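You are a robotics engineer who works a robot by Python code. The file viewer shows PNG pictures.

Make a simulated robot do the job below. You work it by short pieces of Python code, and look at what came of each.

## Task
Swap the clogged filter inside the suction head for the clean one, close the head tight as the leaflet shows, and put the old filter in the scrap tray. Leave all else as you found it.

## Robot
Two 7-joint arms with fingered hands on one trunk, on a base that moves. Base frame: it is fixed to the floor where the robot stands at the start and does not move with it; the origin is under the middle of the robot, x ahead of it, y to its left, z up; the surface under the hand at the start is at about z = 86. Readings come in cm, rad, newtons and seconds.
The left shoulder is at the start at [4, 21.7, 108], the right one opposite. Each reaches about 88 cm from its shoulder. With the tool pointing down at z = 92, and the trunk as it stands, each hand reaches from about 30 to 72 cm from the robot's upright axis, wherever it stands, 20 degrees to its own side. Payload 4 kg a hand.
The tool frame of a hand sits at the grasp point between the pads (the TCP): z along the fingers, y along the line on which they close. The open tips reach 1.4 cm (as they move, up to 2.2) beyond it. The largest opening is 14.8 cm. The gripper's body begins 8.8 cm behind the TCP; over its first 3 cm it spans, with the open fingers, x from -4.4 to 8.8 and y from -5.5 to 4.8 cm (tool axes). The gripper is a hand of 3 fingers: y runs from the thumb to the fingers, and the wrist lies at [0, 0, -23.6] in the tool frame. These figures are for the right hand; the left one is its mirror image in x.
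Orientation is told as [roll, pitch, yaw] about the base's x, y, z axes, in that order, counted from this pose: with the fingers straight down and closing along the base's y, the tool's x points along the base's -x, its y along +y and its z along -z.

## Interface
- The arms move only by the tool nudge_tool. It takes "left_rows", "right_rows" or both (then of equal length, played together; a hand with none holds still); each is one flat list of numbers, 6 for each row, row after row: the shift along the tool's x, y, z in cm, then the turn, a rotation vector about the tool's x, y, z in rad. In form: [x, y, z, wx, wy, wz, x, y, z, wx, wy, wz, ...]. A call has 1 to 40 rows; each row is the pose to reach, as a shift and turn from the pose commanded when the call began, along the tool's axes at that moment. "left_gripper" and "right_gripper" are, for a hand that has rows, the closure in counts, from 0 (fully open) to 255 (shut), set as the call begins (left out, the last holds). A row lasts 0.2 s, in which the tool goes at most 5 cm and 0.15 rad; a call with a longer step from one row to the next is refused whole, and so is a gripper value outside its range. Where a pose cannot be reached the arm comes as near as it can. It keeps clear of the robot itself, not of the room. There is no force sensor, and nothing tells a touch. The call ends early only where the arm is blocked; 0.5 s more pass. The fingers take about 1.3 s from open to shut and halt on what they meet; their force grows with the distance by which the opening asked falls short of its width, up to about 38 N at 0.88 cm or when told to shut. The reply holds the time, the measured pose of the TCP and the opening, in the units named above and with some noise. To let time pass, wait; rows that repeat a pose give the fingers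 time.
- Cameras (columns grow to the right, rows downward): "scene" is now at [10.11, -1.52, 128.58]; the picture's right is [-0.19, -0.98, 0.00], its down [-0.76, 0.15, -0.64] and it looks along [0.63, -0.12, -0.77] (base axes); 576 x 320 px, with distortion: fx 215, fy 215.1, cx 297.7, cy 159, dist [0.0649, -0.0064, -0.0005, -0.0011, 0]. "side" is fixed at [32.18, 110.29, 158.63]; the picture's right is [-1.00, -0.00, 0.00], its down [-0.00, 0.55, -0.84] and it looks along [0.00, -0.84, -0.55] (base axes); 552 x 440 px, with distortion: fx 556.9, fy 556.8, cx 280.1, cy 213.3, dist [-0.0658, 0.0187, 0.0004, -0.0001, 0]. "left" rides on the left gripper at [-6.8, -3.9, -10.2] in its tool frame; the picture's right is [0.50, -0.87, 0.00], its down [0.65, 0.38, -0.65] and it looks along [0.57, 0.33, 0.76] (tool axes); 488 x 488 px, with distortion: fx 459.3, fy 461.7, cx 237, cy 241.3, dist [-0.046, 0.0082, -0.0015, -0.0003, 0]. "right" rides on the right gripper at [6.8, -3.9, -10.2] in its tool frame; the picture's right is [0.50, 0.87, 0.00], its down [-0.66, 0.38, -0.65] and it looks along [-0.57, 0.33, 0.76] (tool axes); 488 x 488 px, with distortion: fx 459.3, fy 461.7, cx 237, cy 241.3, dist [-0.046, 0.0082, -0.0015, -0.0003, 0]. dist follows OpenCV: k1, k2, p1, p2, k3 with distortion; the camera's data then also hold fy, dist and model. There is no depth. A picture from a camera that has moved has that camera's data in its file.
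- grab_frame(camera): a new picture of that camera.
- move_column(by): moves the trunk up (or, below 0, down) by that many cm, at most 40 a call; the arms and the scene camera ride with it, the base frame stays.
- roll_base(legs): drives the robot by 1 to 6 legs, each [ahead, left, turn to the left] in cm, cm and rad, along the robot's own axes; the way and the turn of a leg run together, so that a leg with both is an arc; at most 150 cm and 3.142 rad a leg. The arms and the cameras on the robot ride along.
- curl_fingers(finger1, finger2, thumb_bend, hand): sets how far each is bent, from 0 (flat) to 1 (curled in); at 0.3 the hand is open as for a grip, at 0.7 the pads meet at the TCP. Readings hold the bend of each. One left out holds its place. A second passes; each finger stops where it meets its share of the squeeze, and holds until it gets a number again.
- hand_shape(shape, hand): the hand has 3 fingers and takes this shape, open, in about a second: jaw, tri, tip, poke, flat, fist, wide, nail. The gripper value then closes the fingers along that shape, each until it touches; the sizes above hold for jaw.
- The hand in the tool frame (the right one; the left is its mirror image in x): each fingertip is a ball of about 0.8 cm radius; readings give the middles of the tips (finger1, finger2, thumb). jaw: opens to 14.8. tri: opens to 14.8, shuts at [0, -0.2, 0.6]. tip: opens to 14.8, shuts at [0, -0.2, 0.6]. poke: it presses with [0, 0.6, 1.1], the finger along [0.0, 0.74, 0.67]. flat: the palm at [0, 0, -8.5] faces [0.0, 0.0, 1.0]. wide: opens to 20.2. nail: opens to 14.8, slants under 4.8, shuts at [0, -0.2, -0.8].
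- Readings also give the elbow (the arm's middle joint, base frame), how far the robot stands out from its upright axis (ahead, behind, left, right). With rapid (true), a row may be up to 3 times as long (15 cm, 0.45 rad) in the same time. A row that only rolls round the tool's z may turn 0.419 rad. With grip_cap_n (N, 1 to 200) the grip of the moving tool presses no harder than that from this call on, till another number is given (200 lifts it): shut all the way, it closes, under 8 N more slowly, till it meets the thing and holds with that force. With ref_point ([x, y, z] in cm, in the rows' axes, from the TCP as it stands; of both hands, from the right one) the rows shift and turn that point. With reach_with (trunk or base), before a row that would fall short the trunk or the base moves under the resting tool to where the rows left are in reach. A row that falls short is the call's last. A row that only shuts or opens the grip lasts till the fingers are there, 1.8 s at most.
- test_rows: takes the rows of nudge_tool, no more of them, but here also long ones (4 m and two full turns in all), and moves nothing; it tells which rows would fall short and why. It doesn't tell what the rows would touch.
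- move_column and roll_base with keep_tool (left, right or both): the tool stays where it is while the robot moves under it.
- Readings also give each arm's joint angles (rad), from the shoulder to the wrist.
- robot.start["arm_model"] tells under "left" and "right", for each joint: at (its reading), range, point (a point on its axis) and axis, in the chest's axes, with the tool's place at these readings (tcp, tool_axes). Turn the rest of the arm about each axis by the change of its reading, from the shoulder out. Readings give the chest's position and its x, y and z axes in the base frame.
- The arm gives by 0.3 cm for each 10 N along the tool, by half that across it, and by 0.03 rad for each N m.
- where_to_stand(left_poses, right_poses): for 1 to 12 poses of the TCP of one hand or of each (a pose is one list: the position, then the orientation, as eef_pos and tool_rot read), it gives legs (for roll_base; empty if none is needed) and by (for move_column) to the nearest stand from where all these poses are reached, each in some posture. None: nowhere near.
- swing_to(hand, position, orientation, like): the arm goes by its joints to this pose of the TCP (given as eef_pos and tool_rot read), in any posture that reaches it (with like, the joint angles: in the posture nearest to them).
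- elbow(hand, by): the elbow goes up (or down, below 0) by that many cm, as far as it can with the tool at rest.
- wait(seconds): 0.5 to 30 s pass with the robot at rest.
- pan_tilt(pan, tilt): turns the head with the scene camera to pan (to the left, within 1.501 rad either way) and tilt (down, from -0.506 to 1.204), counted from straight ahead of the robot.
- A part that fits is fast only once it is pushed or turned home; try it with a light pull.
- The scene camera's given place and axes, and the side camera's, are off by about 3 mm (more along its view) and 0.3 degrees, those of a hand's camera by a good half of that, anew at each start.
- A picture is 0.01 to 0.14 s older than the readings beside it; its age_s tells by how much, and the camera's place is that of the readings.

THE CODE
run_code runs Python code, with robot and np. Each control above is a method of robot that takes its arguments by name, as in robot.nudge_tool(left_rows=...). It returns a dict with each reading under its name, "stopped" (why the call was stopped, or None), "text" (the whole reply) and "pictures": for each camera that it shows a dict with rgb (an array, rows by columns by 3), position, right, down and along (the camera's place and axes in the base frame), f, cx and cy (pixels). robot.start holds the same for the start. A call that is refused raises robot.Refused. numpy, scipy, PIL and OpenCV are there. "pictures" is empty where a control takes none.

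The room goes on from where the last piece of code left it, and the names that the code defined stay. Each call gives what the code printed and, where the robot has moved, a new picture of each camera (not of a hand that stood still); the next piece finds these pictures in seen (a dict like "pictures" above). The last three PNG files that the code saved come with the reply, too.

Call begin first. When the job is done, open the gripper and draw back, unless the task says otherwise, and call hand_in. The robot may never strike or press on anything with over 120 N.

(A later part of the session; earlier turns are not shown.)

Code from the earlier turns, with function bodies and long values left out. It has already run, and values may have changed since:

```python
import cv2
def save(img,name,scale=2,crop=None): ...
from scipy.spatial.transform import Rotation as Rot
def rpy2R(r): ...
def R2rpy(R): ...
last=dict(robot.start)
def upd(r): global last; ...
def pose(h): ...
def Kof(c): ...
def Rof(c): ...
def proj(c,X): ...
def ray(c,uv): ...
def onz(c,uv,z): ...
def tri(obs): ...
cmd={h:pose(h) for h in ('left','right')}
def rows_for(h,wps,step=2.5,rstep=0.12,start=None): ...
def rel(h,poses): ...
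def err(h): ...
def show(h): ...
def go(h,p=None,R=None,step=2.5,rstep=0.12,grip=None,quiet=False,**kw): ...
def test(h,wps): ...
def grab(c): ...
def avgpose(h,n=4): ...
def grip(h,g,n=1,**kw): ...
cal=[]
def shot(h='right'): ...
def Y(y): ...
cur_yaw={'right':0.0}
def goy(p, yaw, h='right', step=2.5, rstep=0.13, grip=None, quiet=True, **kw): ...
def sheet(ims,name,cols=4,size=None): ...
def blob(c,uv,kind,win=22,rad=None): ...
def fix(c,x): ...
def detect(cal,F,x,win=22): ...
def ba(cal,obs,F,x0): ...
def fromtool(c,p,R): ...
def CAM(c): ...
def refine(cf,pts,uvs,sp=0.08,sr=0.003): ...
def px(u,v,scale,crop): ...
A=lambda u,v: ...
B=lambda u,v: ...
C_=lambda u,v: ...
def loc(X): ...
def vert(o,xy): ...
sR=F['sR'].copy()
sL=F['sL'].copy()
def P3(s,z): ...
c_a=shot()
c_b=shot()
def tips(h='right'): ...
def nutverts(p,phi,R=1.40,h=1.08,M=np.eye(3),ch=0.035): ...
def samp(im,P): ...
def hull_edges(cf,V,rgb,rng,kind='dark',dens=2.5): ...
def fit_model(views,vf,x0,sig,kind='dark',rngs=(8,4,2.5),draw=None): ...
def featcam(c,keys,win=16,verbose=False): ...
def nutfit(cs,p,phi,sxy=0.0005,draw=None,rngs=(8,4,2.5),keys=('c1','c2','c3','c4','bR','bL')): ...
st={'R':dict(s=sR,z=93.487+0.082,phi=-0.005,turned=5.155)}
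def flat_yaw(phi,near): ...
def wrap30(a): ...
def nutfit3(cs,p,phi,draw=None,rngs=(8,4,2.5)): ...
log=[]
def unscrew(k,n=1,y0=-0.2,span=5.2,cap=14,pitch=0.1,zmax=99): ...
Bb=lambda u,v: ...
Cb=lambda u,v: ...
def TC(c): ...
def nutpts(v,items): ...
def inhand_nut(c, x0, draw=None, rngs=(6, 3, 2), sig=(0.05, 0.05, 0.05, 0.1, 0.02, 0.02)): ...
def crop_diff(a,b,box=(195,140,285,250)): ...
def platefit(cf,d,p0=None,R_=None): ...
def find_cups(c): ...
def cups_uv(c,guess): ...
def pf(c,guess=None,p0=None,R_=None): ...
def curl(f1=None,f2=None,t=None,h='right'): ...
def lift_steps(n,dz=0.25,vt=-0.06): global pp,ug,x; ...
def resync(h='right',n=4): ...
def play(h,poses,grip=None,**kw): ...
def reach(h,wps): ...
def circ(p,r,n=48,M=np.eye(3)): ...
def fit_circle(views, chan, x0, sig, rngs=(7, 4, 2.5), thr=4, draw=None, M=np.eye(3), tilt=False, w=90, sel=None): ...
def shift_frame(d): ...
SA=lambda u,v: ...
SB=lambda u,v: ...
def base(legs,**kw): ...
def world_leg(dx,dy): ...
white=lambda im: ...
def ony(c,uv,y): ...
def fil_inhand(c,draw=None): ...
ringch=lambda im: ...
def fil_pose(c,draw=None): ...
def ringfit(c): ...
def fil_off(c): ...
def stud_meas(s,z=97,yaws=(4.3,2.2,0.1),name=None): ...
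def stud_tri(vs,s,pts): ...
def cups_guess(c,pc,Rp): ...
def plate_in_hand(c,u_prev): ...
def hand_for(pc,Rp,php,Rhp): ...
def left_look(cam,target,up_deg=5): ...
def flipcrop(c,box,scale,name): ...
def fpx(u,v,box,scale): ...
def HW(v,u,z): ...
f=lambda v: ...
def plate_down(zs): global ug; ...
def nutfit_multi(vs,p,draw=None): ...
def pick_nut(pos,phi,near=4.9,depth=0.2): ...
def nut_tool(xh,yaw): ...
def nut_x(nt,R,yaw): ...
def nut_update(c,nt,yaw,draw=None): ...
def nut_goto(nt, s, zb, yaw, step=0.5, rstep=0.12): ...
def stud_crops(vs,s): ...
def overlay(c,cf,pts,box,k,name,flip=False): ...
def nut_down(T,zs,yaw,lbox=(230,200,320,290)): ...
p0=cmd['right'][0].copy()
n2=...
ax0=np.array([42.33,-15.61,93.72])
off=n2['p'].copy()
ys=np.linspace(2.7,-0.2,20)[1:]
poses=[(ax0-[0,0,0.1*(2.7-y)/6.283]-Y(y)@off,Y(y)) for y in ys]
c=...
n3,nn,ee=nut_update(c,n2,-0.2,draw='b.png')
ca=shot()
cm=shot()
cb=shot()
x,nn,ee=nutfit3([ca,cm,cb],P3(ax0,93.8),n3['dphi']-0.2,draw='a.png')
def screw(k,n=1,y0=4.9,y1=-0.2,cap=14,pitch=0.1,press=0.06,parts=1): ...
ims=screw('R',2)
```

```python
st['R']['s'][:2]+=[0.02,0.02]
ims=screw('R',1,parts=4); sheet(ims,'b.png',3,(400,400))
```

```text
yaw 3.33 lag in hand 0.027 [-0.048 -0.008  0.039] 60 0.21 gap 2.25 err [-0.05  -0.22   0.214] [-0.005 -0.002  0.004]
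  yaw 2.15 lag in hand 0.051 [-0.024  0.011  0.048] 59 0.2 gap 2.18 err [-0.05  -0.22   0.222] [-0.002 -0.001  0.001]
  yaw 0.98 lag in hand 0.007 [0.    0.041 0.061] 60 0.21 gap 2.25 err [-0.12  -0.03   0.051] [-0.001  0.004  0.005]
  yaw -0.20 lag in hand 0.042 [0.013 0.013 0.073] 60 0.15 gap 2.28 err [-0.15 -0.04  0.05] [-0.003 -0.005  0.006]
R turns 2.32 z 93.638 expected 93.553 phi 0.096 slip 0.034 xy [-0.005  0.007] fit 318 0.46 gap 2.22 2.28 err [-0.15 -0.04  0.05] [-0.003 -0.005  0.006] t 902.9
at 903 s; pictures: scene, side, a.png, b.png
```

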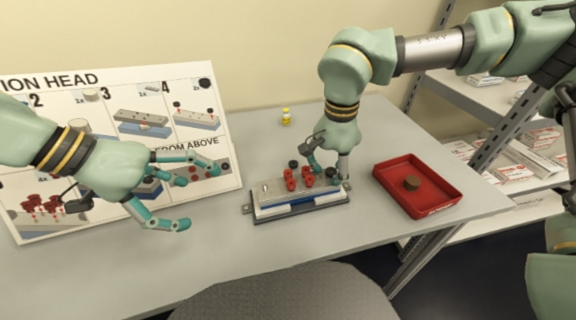

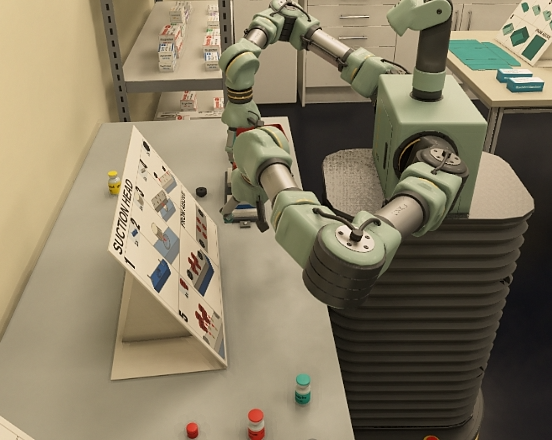

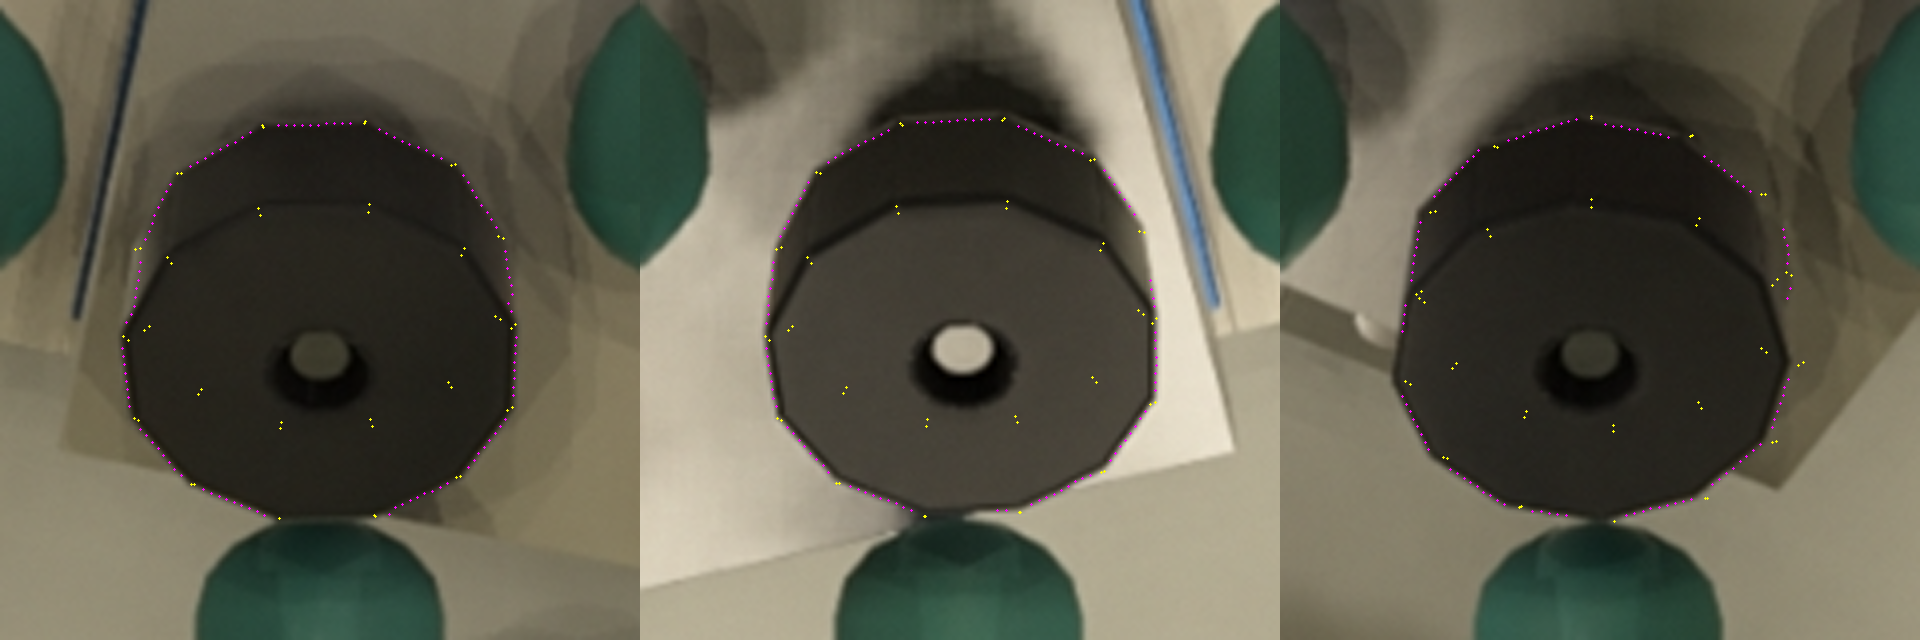

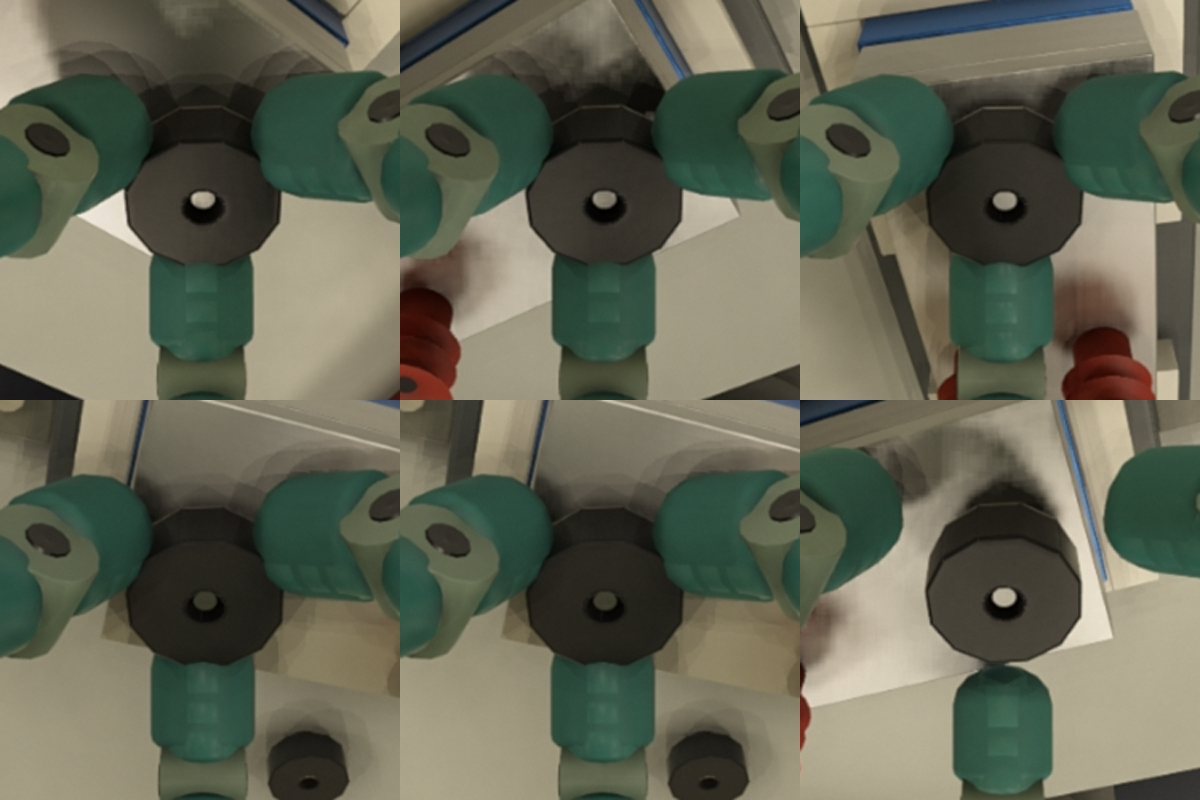

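```python
def tighten(k,cap=14,y0=4.9,y1=-0.2,dy=0.3,press=0.03,stop_lag=0.14):
    S_=st[k]; ims=[]
    ya=flat_yaw(S_['phi'],y0-0.15)
    goy(P3(S_['s'],S_['z']),ya,rstep=0.25)
    grip('right',255,2,grip_cap_n=cap); c=shot()
    xh,nn,ee=inhand_nut(c,[0,0,0.0,S_['phi'],0,0],rngs=(6,3,2)); d0=xh[3]-ya; ph0=xh[3]; lag=0; y=ya; tight=False
    print('gripped',xh,nn,round(ee,2),'gap',last['right_finger_gap'])
    while y>y1+0.01:
        y=max(y1,y-dy)
        goy(P3(S_['s'],S_['z']-press+0.1*(y-ya)/6.283),y,rstep=0.1)
        cg=shot(); best=None
        for l in (lag,lag+0.5*dy,lag+dy):
            q=inhand_nut(cg,[*xh[:3],d0+y+l,0,0],rngs=(6,3,2))
            if best is None or q[1]/(q[2]+0.2)>best[1]/(best[2]+0.2): best=q
        xh,nn,ee=best; lag=lag+wrap30(xh[3]-y-d0-lag-0.5*dy)+0.5*dy; e=err('right')
        print('  yaw %.2f'%y,'lag %.3f'%lag,'phi %.3f'%wrap30(xh[3]),xh[:3],nn,round(ee,2),'gap',last['right_finger_gap'],'err',e[0],e[1])
        ims.append(cg['rgb'][80:330,110:360])
        if lag>stop_lag: tight=True; break
    S_['turned']+=(ya-y)-lag; S_['phi']=wrap30(xh[3]); S_['z']-=0.1*((ya-y)-lag)/6.283
    return tight,ims
def survey(k):
    S_=st[k]; grip('right',185,2); vs=[]
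    order=(-0.2,2.4,4.75) if cur_yaw['right']<2.4 else (4.75,2.4,-0.2)
    for y in order: goy(P3(S_['s'],S_['z']+0.05),y,rstep=0.3); vs.append(shot())
    x,nn,ee=nutfit_multi(vs,P3(S_['s'],S_['z']),draw='a.png'); print(k,'top',x,'phi %.3f'%wrap30(x[3]),nn,round(ee,2),'turns %.2f'%(S_['turned']/6.283))
    S_['phi']=wrap30(x[3]); S_['z']=0.5*S_['z']+0.5*x[2]; return vs
t,ims=tighten('R'); print(t,st['R']); sheet(ims[-8:],'b.png',4,(400,400))
```

```text
gripped [-0.016  0.004  0.004  0.087  0.031  0.01 ] 61 0.16 gap 2.13
  yaw 4.25 lag 0.039 phi -0.174 [0.014 0.022 0.003] 60 0.04 gap 2.11 err [-0.19  -0.02   0.121] [-0.005  0.001  0.005]
  yaw 3.95 lag 0.008 phi 0.018 [-0.036  0.002  0.002] 60 0.04 gap 2.12 err [-0.14   0.     0.116] [-0.005 -0.001  0.006]
  yaw 3.65 lag 0.012 phi 0.246 [-0.016 -0.022 -0.014] 58 0.11 gap 2.1 err [-0.16   0.02   0.121] [-0.007 -0.004  0.006]
  yaw 3.35 lag 0.020 phi -0.046 [-0.059 -0.008 -0.012] 58 0.13 gap 2.14 err [-0.07  -0.07   0.156] [ 0.    -0.001  0.006]
  yaw 3.05 lag 0.030 phi 0.188 [-0.041 -0.015 -0.009] 60 0.12 gap 2.13 err [-0.09  -0.06   0.161] [-0.004  0.003  0.006]
  yaw 2.75 lag 0.031 phi -0.111 [-0.033 -0.007 -0.009] 58 0.15 gap 2.14 err [-0.09  -0.06   0.165] [-0.006  0.     0.007]
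  yaw 2.45 lag -0.001 phi 0.080 [-0.026  0.007  0.009] 59 0.14 gap 2.14 err [-0.08 -0.07  0.16] [0.001 0.003 0.004]
  yaw 2.15 lag 0.012 phi -0.208 [-0.032  0.019 -0.001] 61 0.13 gap 2.13 err [-0.08  -0.08   0.165] [-0.002 -0.001  0.003]
  yaw 1.85 lag 0.040 phi 0.044 [-0.035  0.021 -0.014] 59 0.16 gap 2.1 err [-0.07 -0.08  0.17] [-0.002  0.001  0.006]
  yaw 1.55 lag 0.033 phi 0.261 [-0.028  0.025 -0.015] 59 0.16 gap 2.1 err [-0.06  -0.09   0.174] [-0.002 -0.003  0.005]
  yaw 1.25 lag 0.027 phi -0.045 [-0.03   0.006 -0.016] 59 0.02 gap 2.1 err [-0.06  -0.07   0.179] [-0.002  0.002  0.006]
  yaw 0.95 lag 0.022 phi 0.174 [-0.051 -0.034  0.021] 63 0.12 gap 2.21 err [-0.03  -0.03   0.144] [-0.006 -0.001  0.006]
  yaw 0.65 lag -0.019 phi -0.167 [-0.052 -0.041  0.041] 59 0.12 gap 2.18 err [-0.05   0.02   0.099] [-0.006  0.001  0.004]
  yaw 0.35 lag -0.043 phi 0.033 [-0.049  0.011  0.013] 61 0.13 gap 2.14 err [-0.06  -0.03   0.123] [-0.001 -0.005  0.003]
  yaw 0.05 lag 0.018 phi -0.207 [-0.056 -0.004  0.022] 60 0.19 gap 2.16 err [-0.06  -0.02   0.108] [-0.006 -0.005  0.003]
  yaw -0.20 lag 0.013 phi 0.065 [-0.068  0.011  0.005] 60 0.1 gap 2.15 err [-0.03  -0.09   0.172] [-0.001 -0.001  0.001]
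False {'s': array([ 42.38, -15.62,  93.35]), 'z': np.float64(93.52802769028861), 'phi': np.float64(0.0649942308215084), 'turned': np.float64(19.312104758608534), 'z0': np.float64(93.78543270747663)}
at 923 s; pictures: scene, right, side, b.png
```

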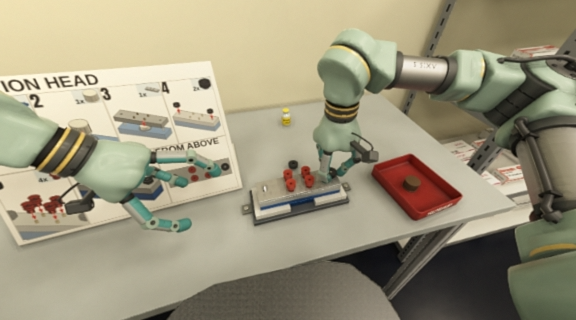

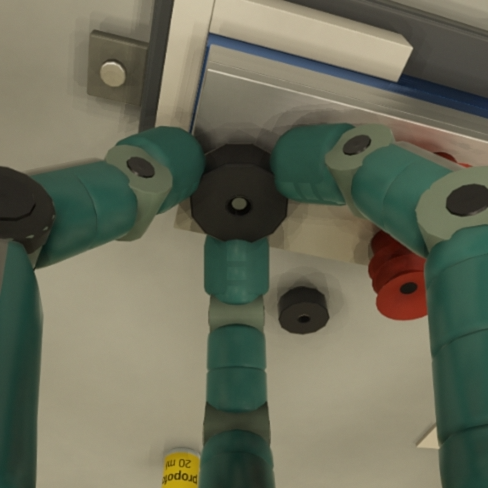

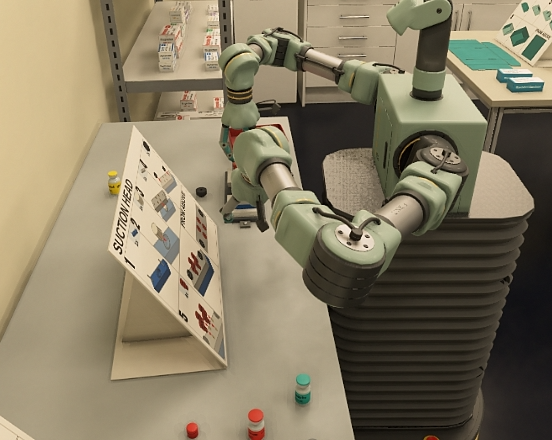

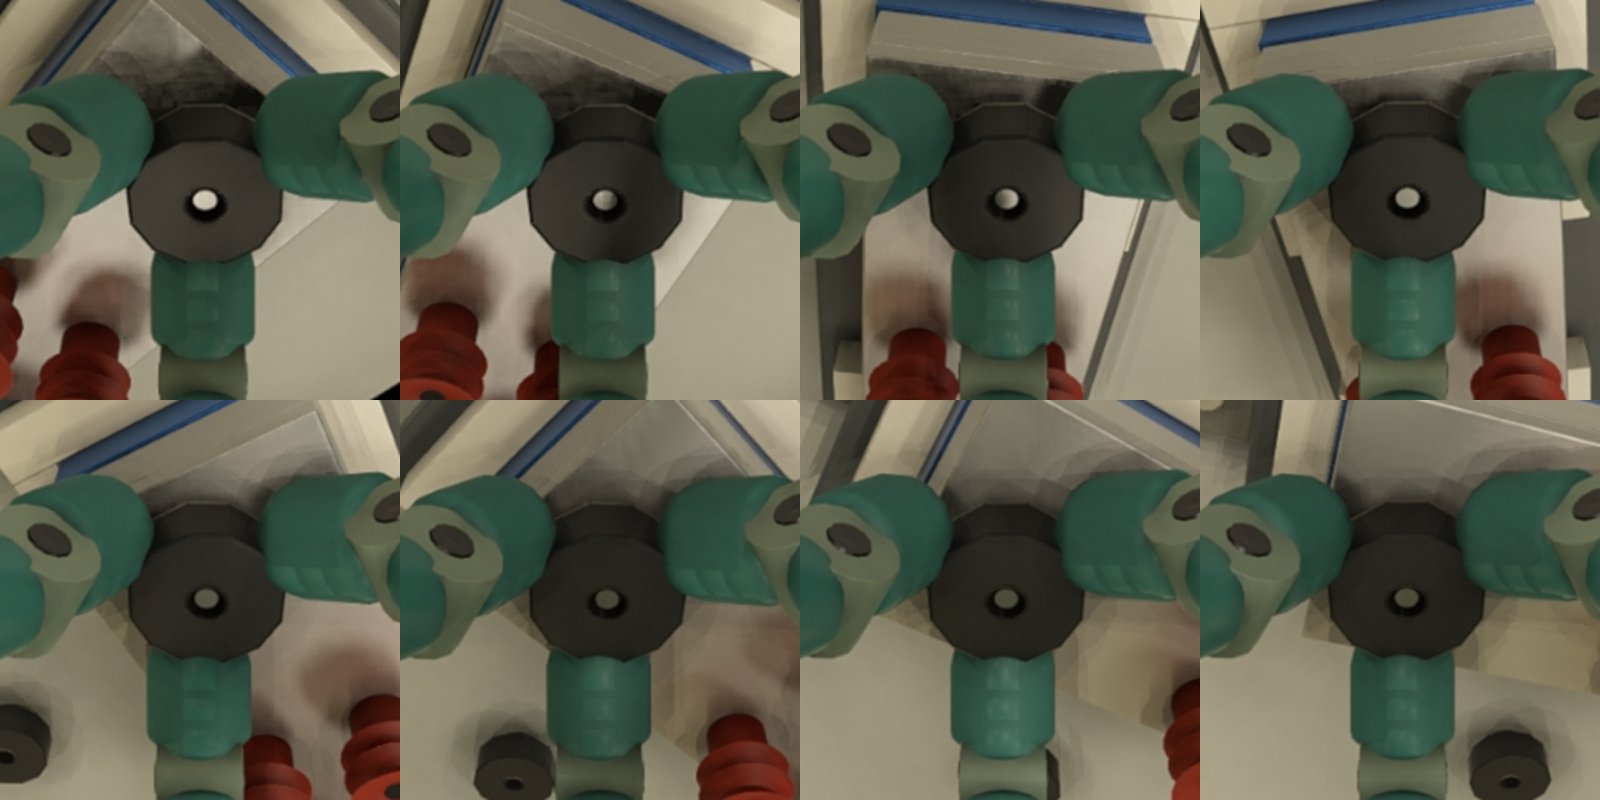

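```python
vs=survey('R')
t,ims=tighten('R'); print(t,st['R']); sheet(ims[-8:],'b.png',4,(400,400))
```

```text
R top [ 42.325 -15.644  93.448   0.065] phi 0.065 342 0.51 turns 3.07
gripped [-0.002  0.014  0.065  0.046  0.008  0.005] 60 0.04 gap 2.34
  yaw 4.22 lag 0.026 phi -0.228 [0.027 0.006 0.053] 61 0.02 gap 2.37 err [-0.1    0.01   0.177] [-0.002  0.001  0.008]
  yaw 3.92 lag 0.035 phi 0.004 [ 0.026 -0.018  0.03 ] 60 0.14 gap 2.37 err [-0.1    0.02   0.182] [-0.004 -0.003  0.001]
  yaw 3.62 lag 0.022 phi 0.215 [-0.01  -0.062  0.01 ] 59 0.05 gap 2.35 err [-0.04   0.12   0.166] [-0.005 -0.001  0.006]
  yaw 3.32 lag 0.022 phi -0.085 [-0.014 -0.088  0.008] 62 0.06 gap 2.3 err [-0.03   0.09   0.161] [-0.005  0.002  0.006]
  yaw 3.02 lag 0.020 phi 0.137 [-0.03  -0.087  0.018] 58 0.11 gap 2.3 err [-0.01   0.09   0.156] [ 0.003 -0.003  0.004]
  yaw 2.72 lag 0.037 phi -0.146 [-0.061 -0.069  0.008] 57 0.12 gap 2.32 err [-0.06  -0.15   0.071] [ 0.002 -0.002  0.005]
  yaw 2.42 lag 0.033 phi 0.074 [-0.096 -0.06   0.011] 59 0.03 gap 2.32 err [-0.1   -0.17   0.076] [-0.002 -0.002  0.002]
  yaw 2.12 lag 0.035 phi -0.225 [-0.148 -0.04   0.014] 55 0.03 gap 2.3 err [-0.05 -0.19  0.07] [-0.002  0.001  0.001]
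  yaw 1.82 lag 0.042 phi 0.006 [-0.158 -0.003 -0.005] 56 0.13 gap 2.3 err [ 0.03  -0.16   0.105] [-0.003  0.001  0.002]
  yaw 1.52 lag 0.054 phi 0.242 [-0.16   0.027  0.012] 58 0.13 gap 2.32 err [ 0.04 -0.19  0.09] [0.001 0.001 0.006]
  yaw 1.22 lag 0.106 phi -0.007 [-0.137  0.073  0.014] 57 0.2 gap 2.32 err [ 0.    -0.13   0.085] [-0.003 -0.003  0.006]
  yaw 0.92 lag 0.121 phi 0.233 [-0.089  0.121  0.007] 58 0.13 gap 2.32 err [-0.04  -0.15   0.089] [-0.005  0.002  0.008]
  yaw 0.62 lag 0.133 phi -0.056 [-0.052  0.153  0.008] 57 0.14 gap 2.27 err [-0.17  -0.14   0.214] [ 0.001 -0.003  0.003]
  yaw 0.32 lag 0.191 phi 0.226 [-0.015  0.139  0.007] 56 0.12 gap 2.27 err [-0.18  -0.13   0.219] [-0.002 -0.003  0.009]
True {'s': array([ 42.38, -15.62,  93.35]), 'z': np.float64(93.42404783997554), 'phi': np.float64(0.22584672848289306), 'turned': np.float64(23.321167410164264), 'z0': np.float64(93.78543270747663)}
at 948 s; pictures: scene, right, side, a.png, b.png
```

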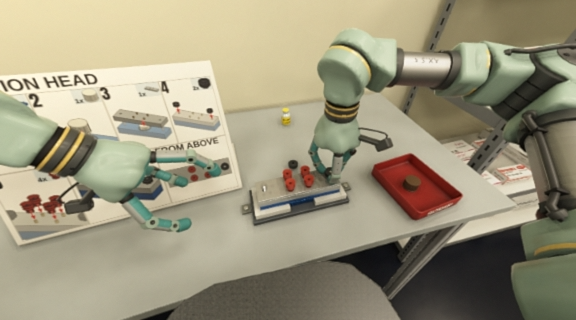

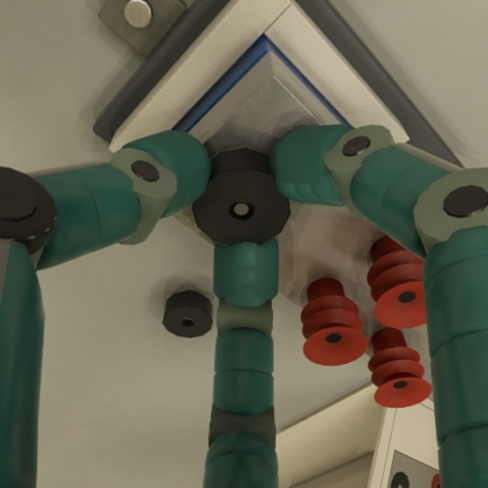

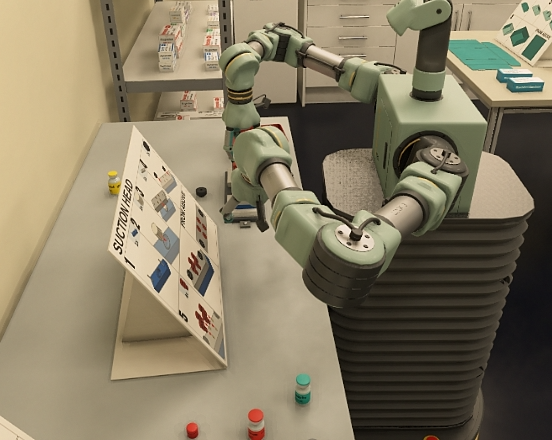

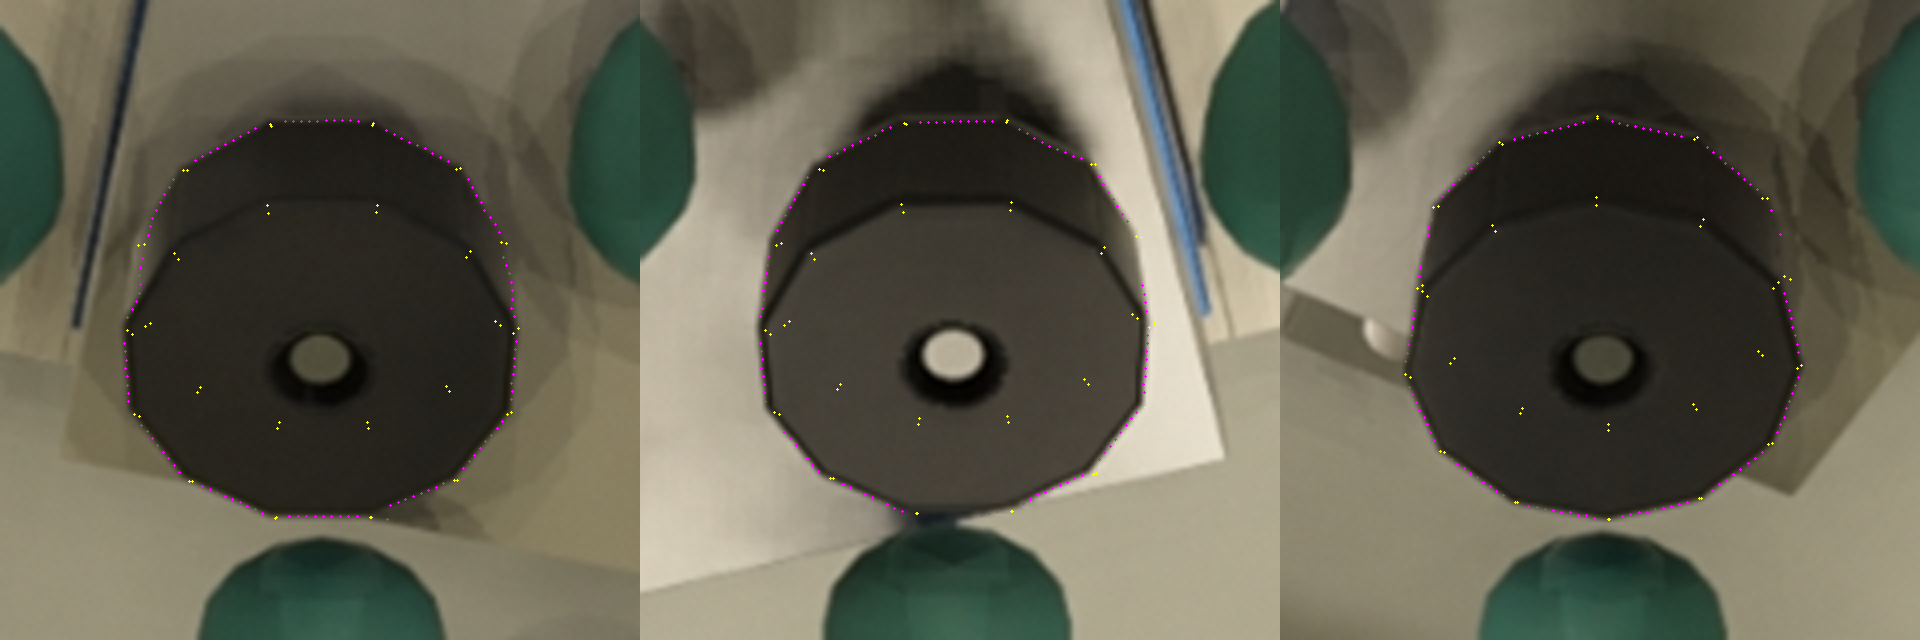

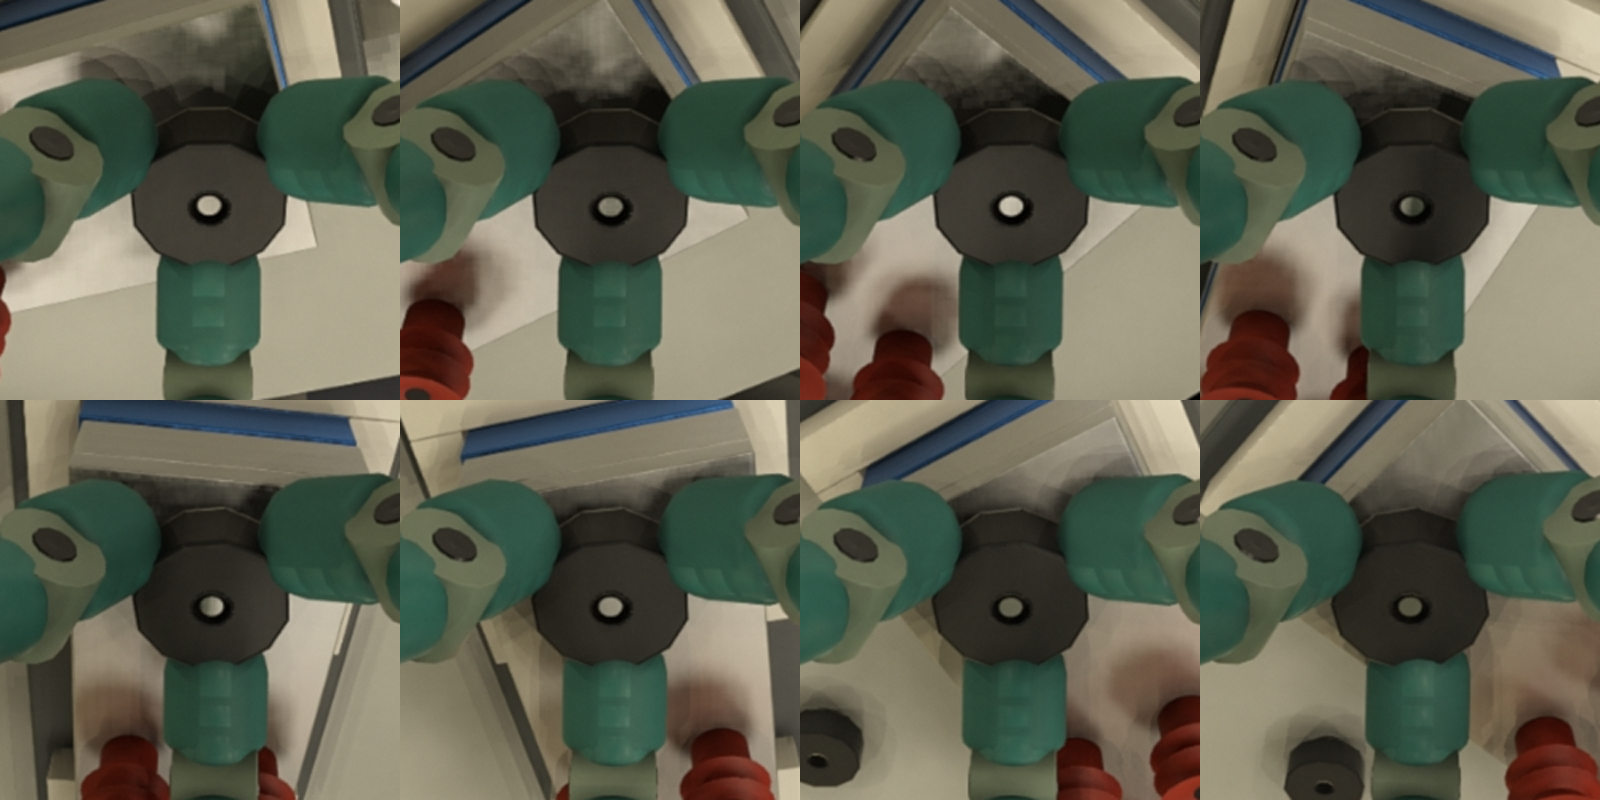

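```python
vs=survey('R')
st['R']['s'][:2]=[42.35,-15.63]
t,ims=tighten('R',cap=20,dy=0.2,stop_lag=0.25); print(t,st['R']); sheet(ims[-8:],'b.png',4,(400,400))
```

```text
R top [ 42.349 -15.581  93.358   0.234] phi 0.234 346 0.96 turns 3.71
gripped [-0.005  0.075  0.027  0.236  0.019  0.012] 58 0.2 gap 2.29
  yaw 4.48 lag 0.201 phi 0.238 [0.039 0.201 0.013] 59 0.04 gap 2.25 err [-0.08  -0.28   0.242] [-0.002  0.004  0.003]
  yaw 4.28 lag 0.228 phi 0.064 [ 0.097  0.182 -0.001] 60 0.05 gap 2.23 err [-0.13  -0.25   0.255] [-0.006  0.002  0.006]
  yaw 4.08 lag 0.213 phi -0.151 [ 0.131  0.139 -0.005] 60 0.03 gap 2.23 err [-0.24  -0.07   0.198] [0.001 0.002 0.007]
  yaw 3.88 lag 0.209 phi 0.169 [ 0.141  0.11  -0.018] 60 0.08 gap 2.23 err [-0.25  -0.04   0.212] [0.   0.   0.01]
  yaw 3.68 lag 0.205 phi -0.035 [ 0.132  0.047 -0.014] 56 0.03 gap 2.24 err [-0.09   0.04   0.195] [-0.003  0.004  0.014]
  yaw 3.48 lag 0.226 phi -0.214 [ 0.14   0.017 -0.035] 58 0.04 gap 2.24 err [-0.11   0.07   0.208] [-0.006  0.004  0.012]
  yaw 3.28 lag 0.247 phi 0.131 [ 0.153 -0.022 -0.025] 57 0.04 gap 2.24 err [-0.09   0.01   0.261] [ 0.002 -0.001  0.017]
  yaw 3.08 lag 0.271 phi -0.045 [ 0.142 -0.09  -0.035] 57 0.05 gap 2.16 err [-0.09   0.1    0.344] [0.004 0.002 0.015]
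True {'s': array([ 42.35, -15.63,  93.35]), 'z': np.float64(93.36993022569709), 'phi': np.float64(-0.045279945061506954), 'turned': np.float64(24.650028296754463), 'z0': np.float64(93.78543270747663)}
at 966 s; pictures: scene, right, side, a.png, b.png
```

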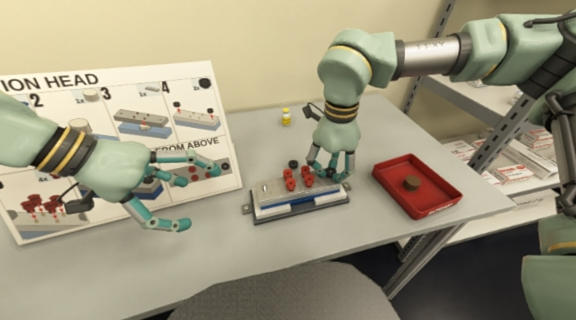

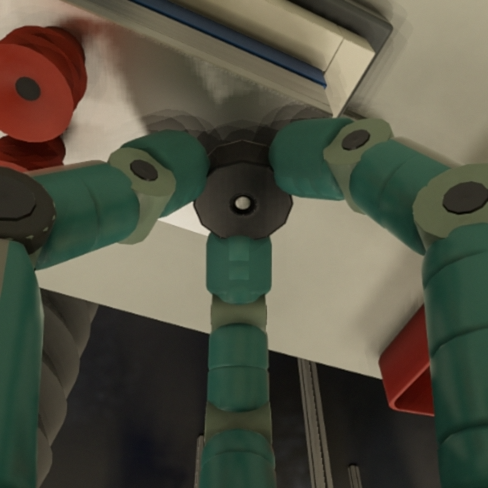

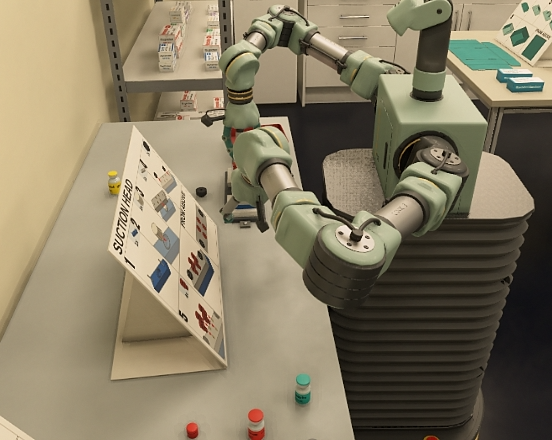

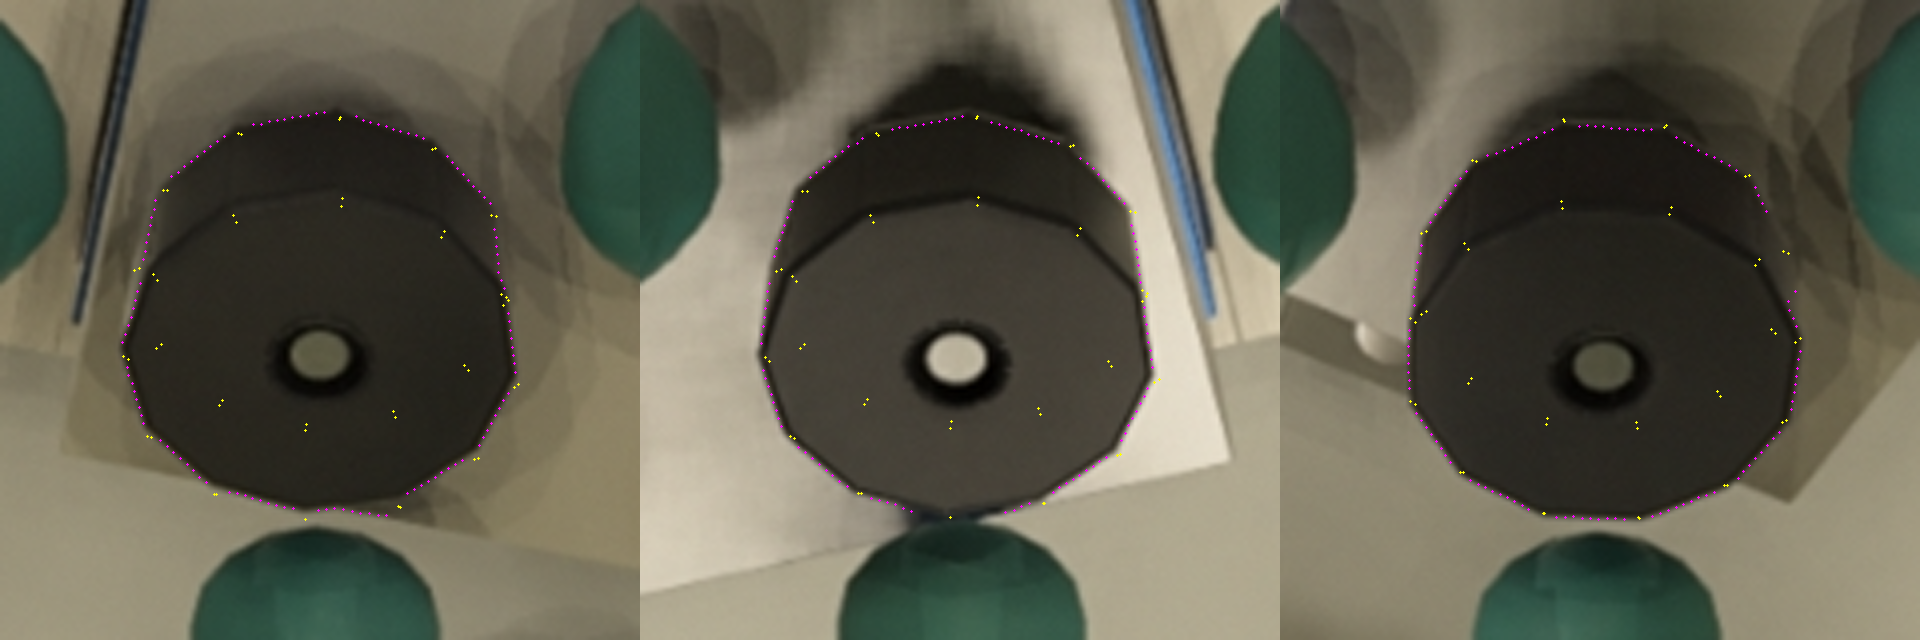

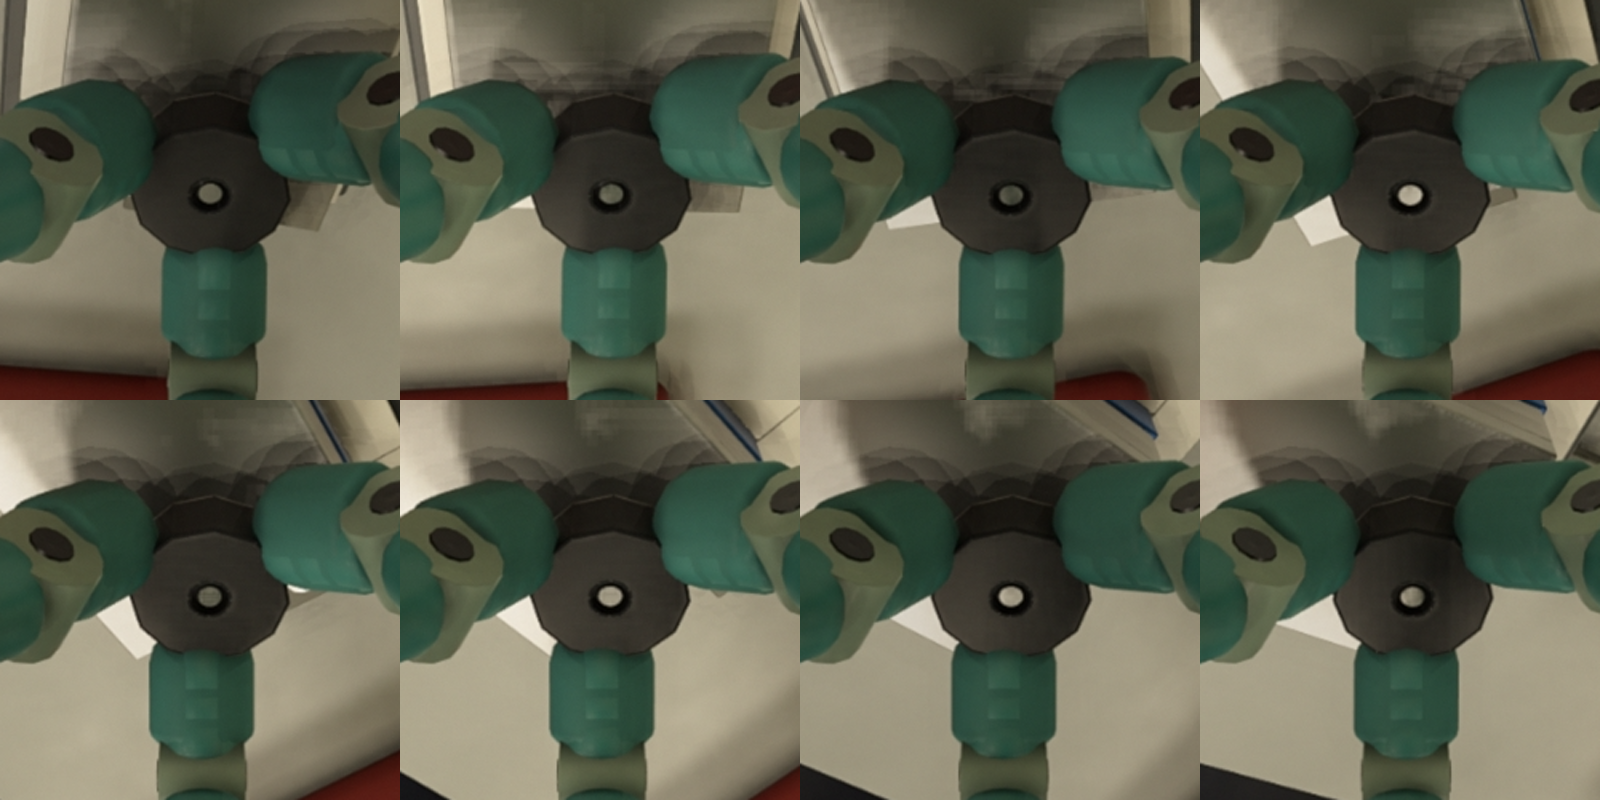

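```python
vs=survey('R')
def isshot(v): return isinstance(v,dict) and 'rgb' in v and 'cp' in v
out=[]
for k,v in list(globals().items()):
    if isshot(v): out.append((k,np.round(v['cp'],1)))
    elif isinstance(v,(list,tuple)) and len(v) and all(isshot(q) for q in v): out.append((k,len(v),[np.round(q['cp'],1) for q in v[:3]]))
for o in out: print(o)
for l in log: print(l[0],round(l[1]/6.283,2),l[2])
```

```text
R top [ 42.406 -15.638  93.343   0.002] phi 0.002 299 0.78 turns 3.92
('v', 1, [array([52.5, -8.5, 91. ])])
('c', array([ 42.4, -15.4,  93.4]))
('cal', 27, [array([ 42.2, -15.6, 101. ]), array([ 42.2, -15.6,  98. ]), array([ 42.2, -15.6,  98. ])])
('cc', 27, [array([ 42.2, -15.6, 101. ]), array([ 42.2, -15.6,  98. ]), array([ 42.2, -15.6,  98. ])])
('CC', 27, [array([ 42.2, -15.6, 101. ]), array([ 42.2, -15.6,  98. ]), array([ 42.2, -15.6,  98. ])])
('c_a', array([ 42.4, -15.7,  95.3]))
('c_b', array([ 42.4, -15.7,  93.6]))
('ca', array([ 42.3, -15.6,  93.8]))
('cb', array([ 42.3, -15.6,  93.8]))
('c2', array([ 45.4, -16.7,  98. ]))
('cf', array([75., -3., 97.]))
('c3', array([ 52.5, -18. ,  96. ]))
('c4', array([ 52.5, -18. ,  90. ]))
('c5', array([ 52.5, -18. ,  88.5]))
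('views', 6, [array([41.3, -0.2, 98. ]), array([41.3, -0.2, 98. ]), array([41.3, -0.2, 98. ])])
('c0', array([41.9, -8. , 91.2]))
('c1_', array([41.9, -8. , 93.5]))
('c2_', array([75., -3., 97.]))
('bv', 5, [array([41.9, -7.9, 96.5]), array([41.9, -7.9, 96.5]), array([41.9, -7.9, 96.5])])
('V', 5, [array([41.9, -7.9, 96.5]), array([41.9, -7.9, 96.5]), array([41.9, -7.9, 96.5])])
('c3_', array([79.1, -0.7, 91. ]))
('c4_', array([79.2, -0.8, 88.4]))
('vs', 3, [array([ 42.4, -15.6,  93.4]), array([ 42.4, -15.6,  93.4]), array([ 42.4, -15.6,  93.4])])
('vR', 3, [array([ 42.4, -15.7,  97. ]), array([ 42.4, -15.7,  97. ]), array([ 42.4, -15.7,  97. ])])
('vL', 3, [array([41.3, -0.2, 97. ]), array([41.3, -0.2, 97. ]), array([41.3, -0.2, 97. ])])
('cc_', array([43.1, -7.9, 96. ]))
('cm', array([ 42.3, -15.6,  93.8]))
R 3.32 [ 42.452 -15.676  93.781   5.208]
R 4.16 [ 42.525 -15.69   93.811   5.292]
R 4.99 [ 42.393 -15.711  93.878   5.246]
R 5.82 [ 42.425 -15.702  93.823   5.246]
L 0.82 [41.251 -0.258 93.416  5.245]
L 1.65 [41.246 -0.238 93.47   5.205]
L 2.5 [41.281 -0.197 93.618  5.293]
L 3.33 [41.164 -0.153 93.721  5.32 ]
L 4.16 [41.31  -0.194 93.779  5.28 ]
R -0.83 [ 42.397 -15.604  93.741   0.049]
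R -1.58 [ 42.367 -15.63   93.673   0.053]
R -2.32 [ 42.375 -15.613  93.638   0.096]
at 975 s; pictures: scene, right, side, a.png
```

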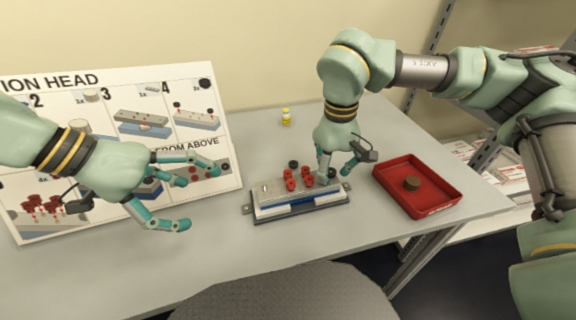

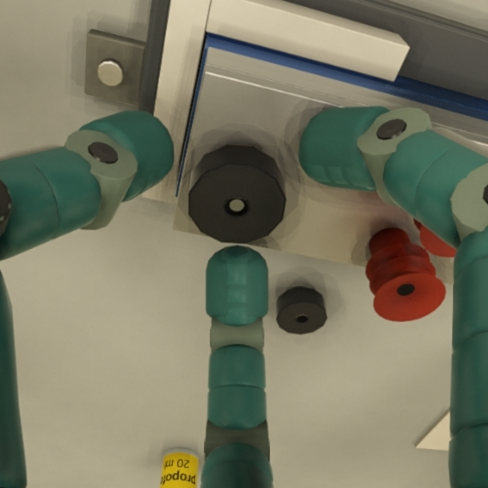

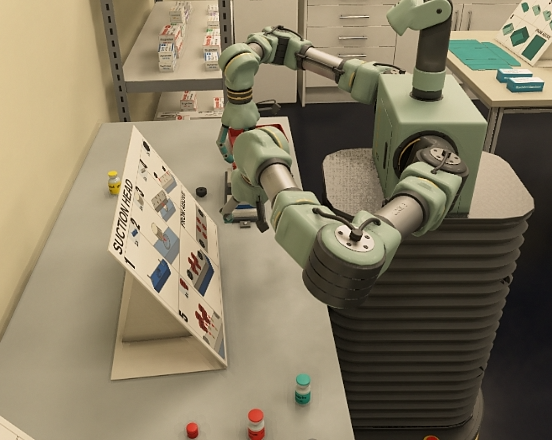

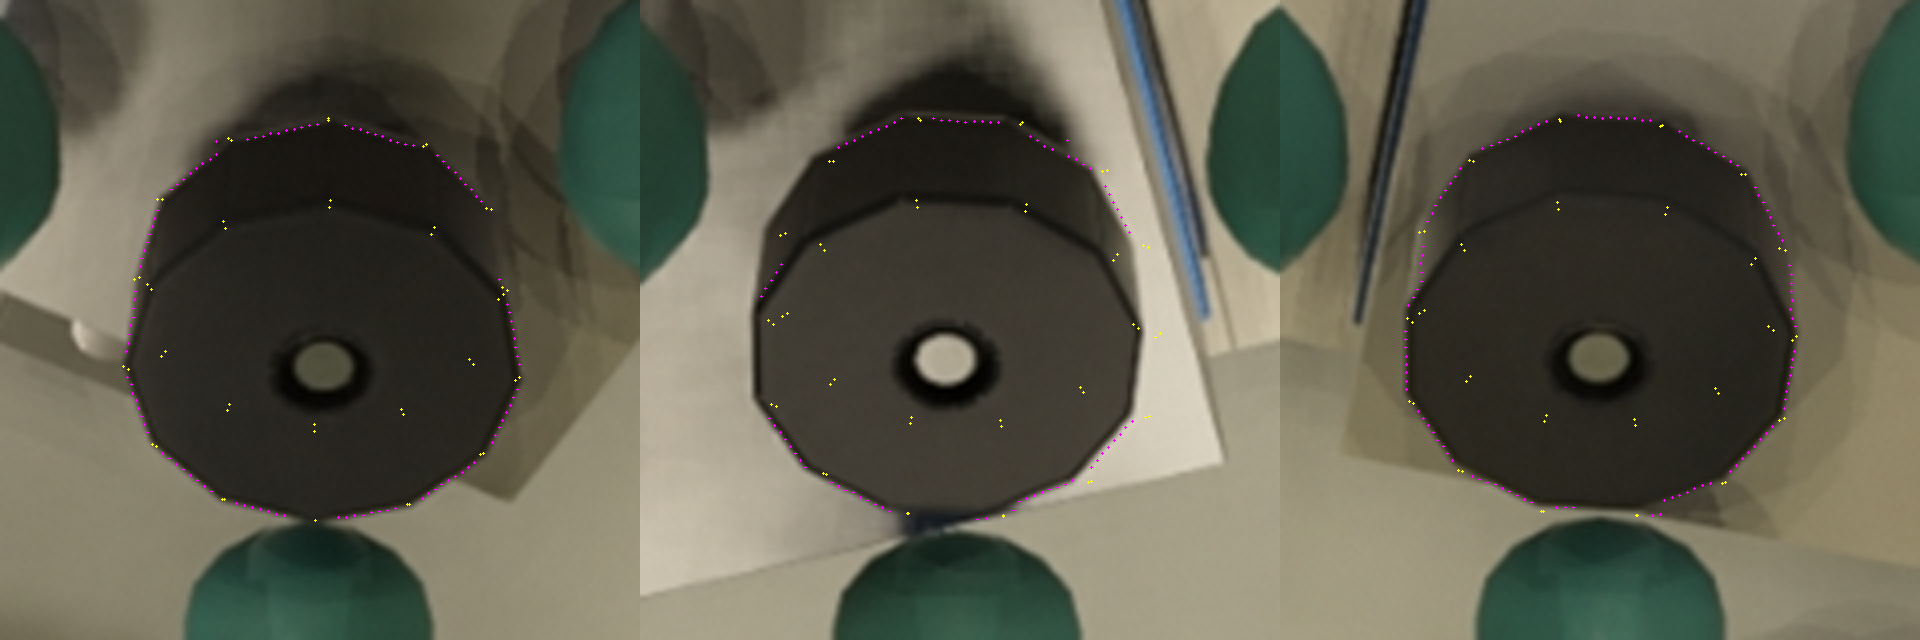

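```python
def holecrop(c,p,w=22,k=10):
    cf=CAM(c); uv=proj(cf,p)[0]; u0,v0=int(round(uv[0]))-w,int(round(uv[1]))-w
    im=cv2.resize(np.ascontiguousarray(c['rgb'][v0:v0+2*w,u0:u0+2*w]),None,fx=k,fy=k,interpolation=cv2.INTER_CUBIC)
    return np.clip(255*(im/160.)**0.6,0,255).astype(np.uint8)
yawof=lambda c:Rot.from_matrix(c['cR']@Y(0).T).as_rotvec()[2]
print([round(yawof(c),2) for c in (c_a,c_b)], [(round(yawof(c),2),round(c['cp'][2],1)) for c in cal])
ims=[holecrop(c_b,P3(sR,93.487)),holecrop(c_a,P3(sR,93.487))]+[holecrop(c,P3(sL,93.416)) for c in log[4][3][:2]]+[holecrop(c,P3(st['R']['s'],93.36)) for c in vs]+[holecrop(log[-1][3][1],P3(st['R']['s'],93.6))]
sheet(ims,'a.png',4)
sheet([c_b['rgb'],vs[2]['rgb']],'b.png',2,(900,900))
```

```text
[np.float64(-0.19), np.float64(-0.19)] [(np.float64(0.0), np.float64(101.0)), (np.float64(-0.6), np.float64(98.0)), (np.float64(0.0), np.float64(98.0)), (np.float64(0.6), np.float64(98.0)), (np.float64(1.2), np.float64(98.0)), (np.float64(1.8), np.float64(98.0)), (np.float64(2.4), np.float64(98.0)), (np.float64(3.0), np.float64(98.0)), (np.float64(-2.68), np.float64(98.0)), (np.float64(-2.08), np.float64(98.0)), (np.float64(-1.48), np.float64(98.0)), (np.float64(-2.08), np.float64(99.0)), (np.float64(-1.78), np.float64(98.0)), (np.float64(-2.68), np.float64(98.0)), (np.float64(2.7), np.float64(98.0)), (np.float64(1.8), np.float64(98.0)), (np.float64(0.9), np.float64(98.0)), (np.float64(-0.0), np.float64(98.0)), (np.float64(-0.6), np.float64(98.0)), (np.float64(-0.6), np.float64(103.0)), (np.float64(1.0), np.float64(103.0)), (np.float64(2.6), np.float64(101.0)), (np.float64(2.57), np.float64(101.0)), (np.float64(2.57), np.float64(101.0)), (np.float64(0.99), np.float64(101.0)), (np.float64(0.99), np.float64(101.0)), (np.float64(1.0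), np.float64(101.0))]
at 975 s; pictures: a.png, b.png
```

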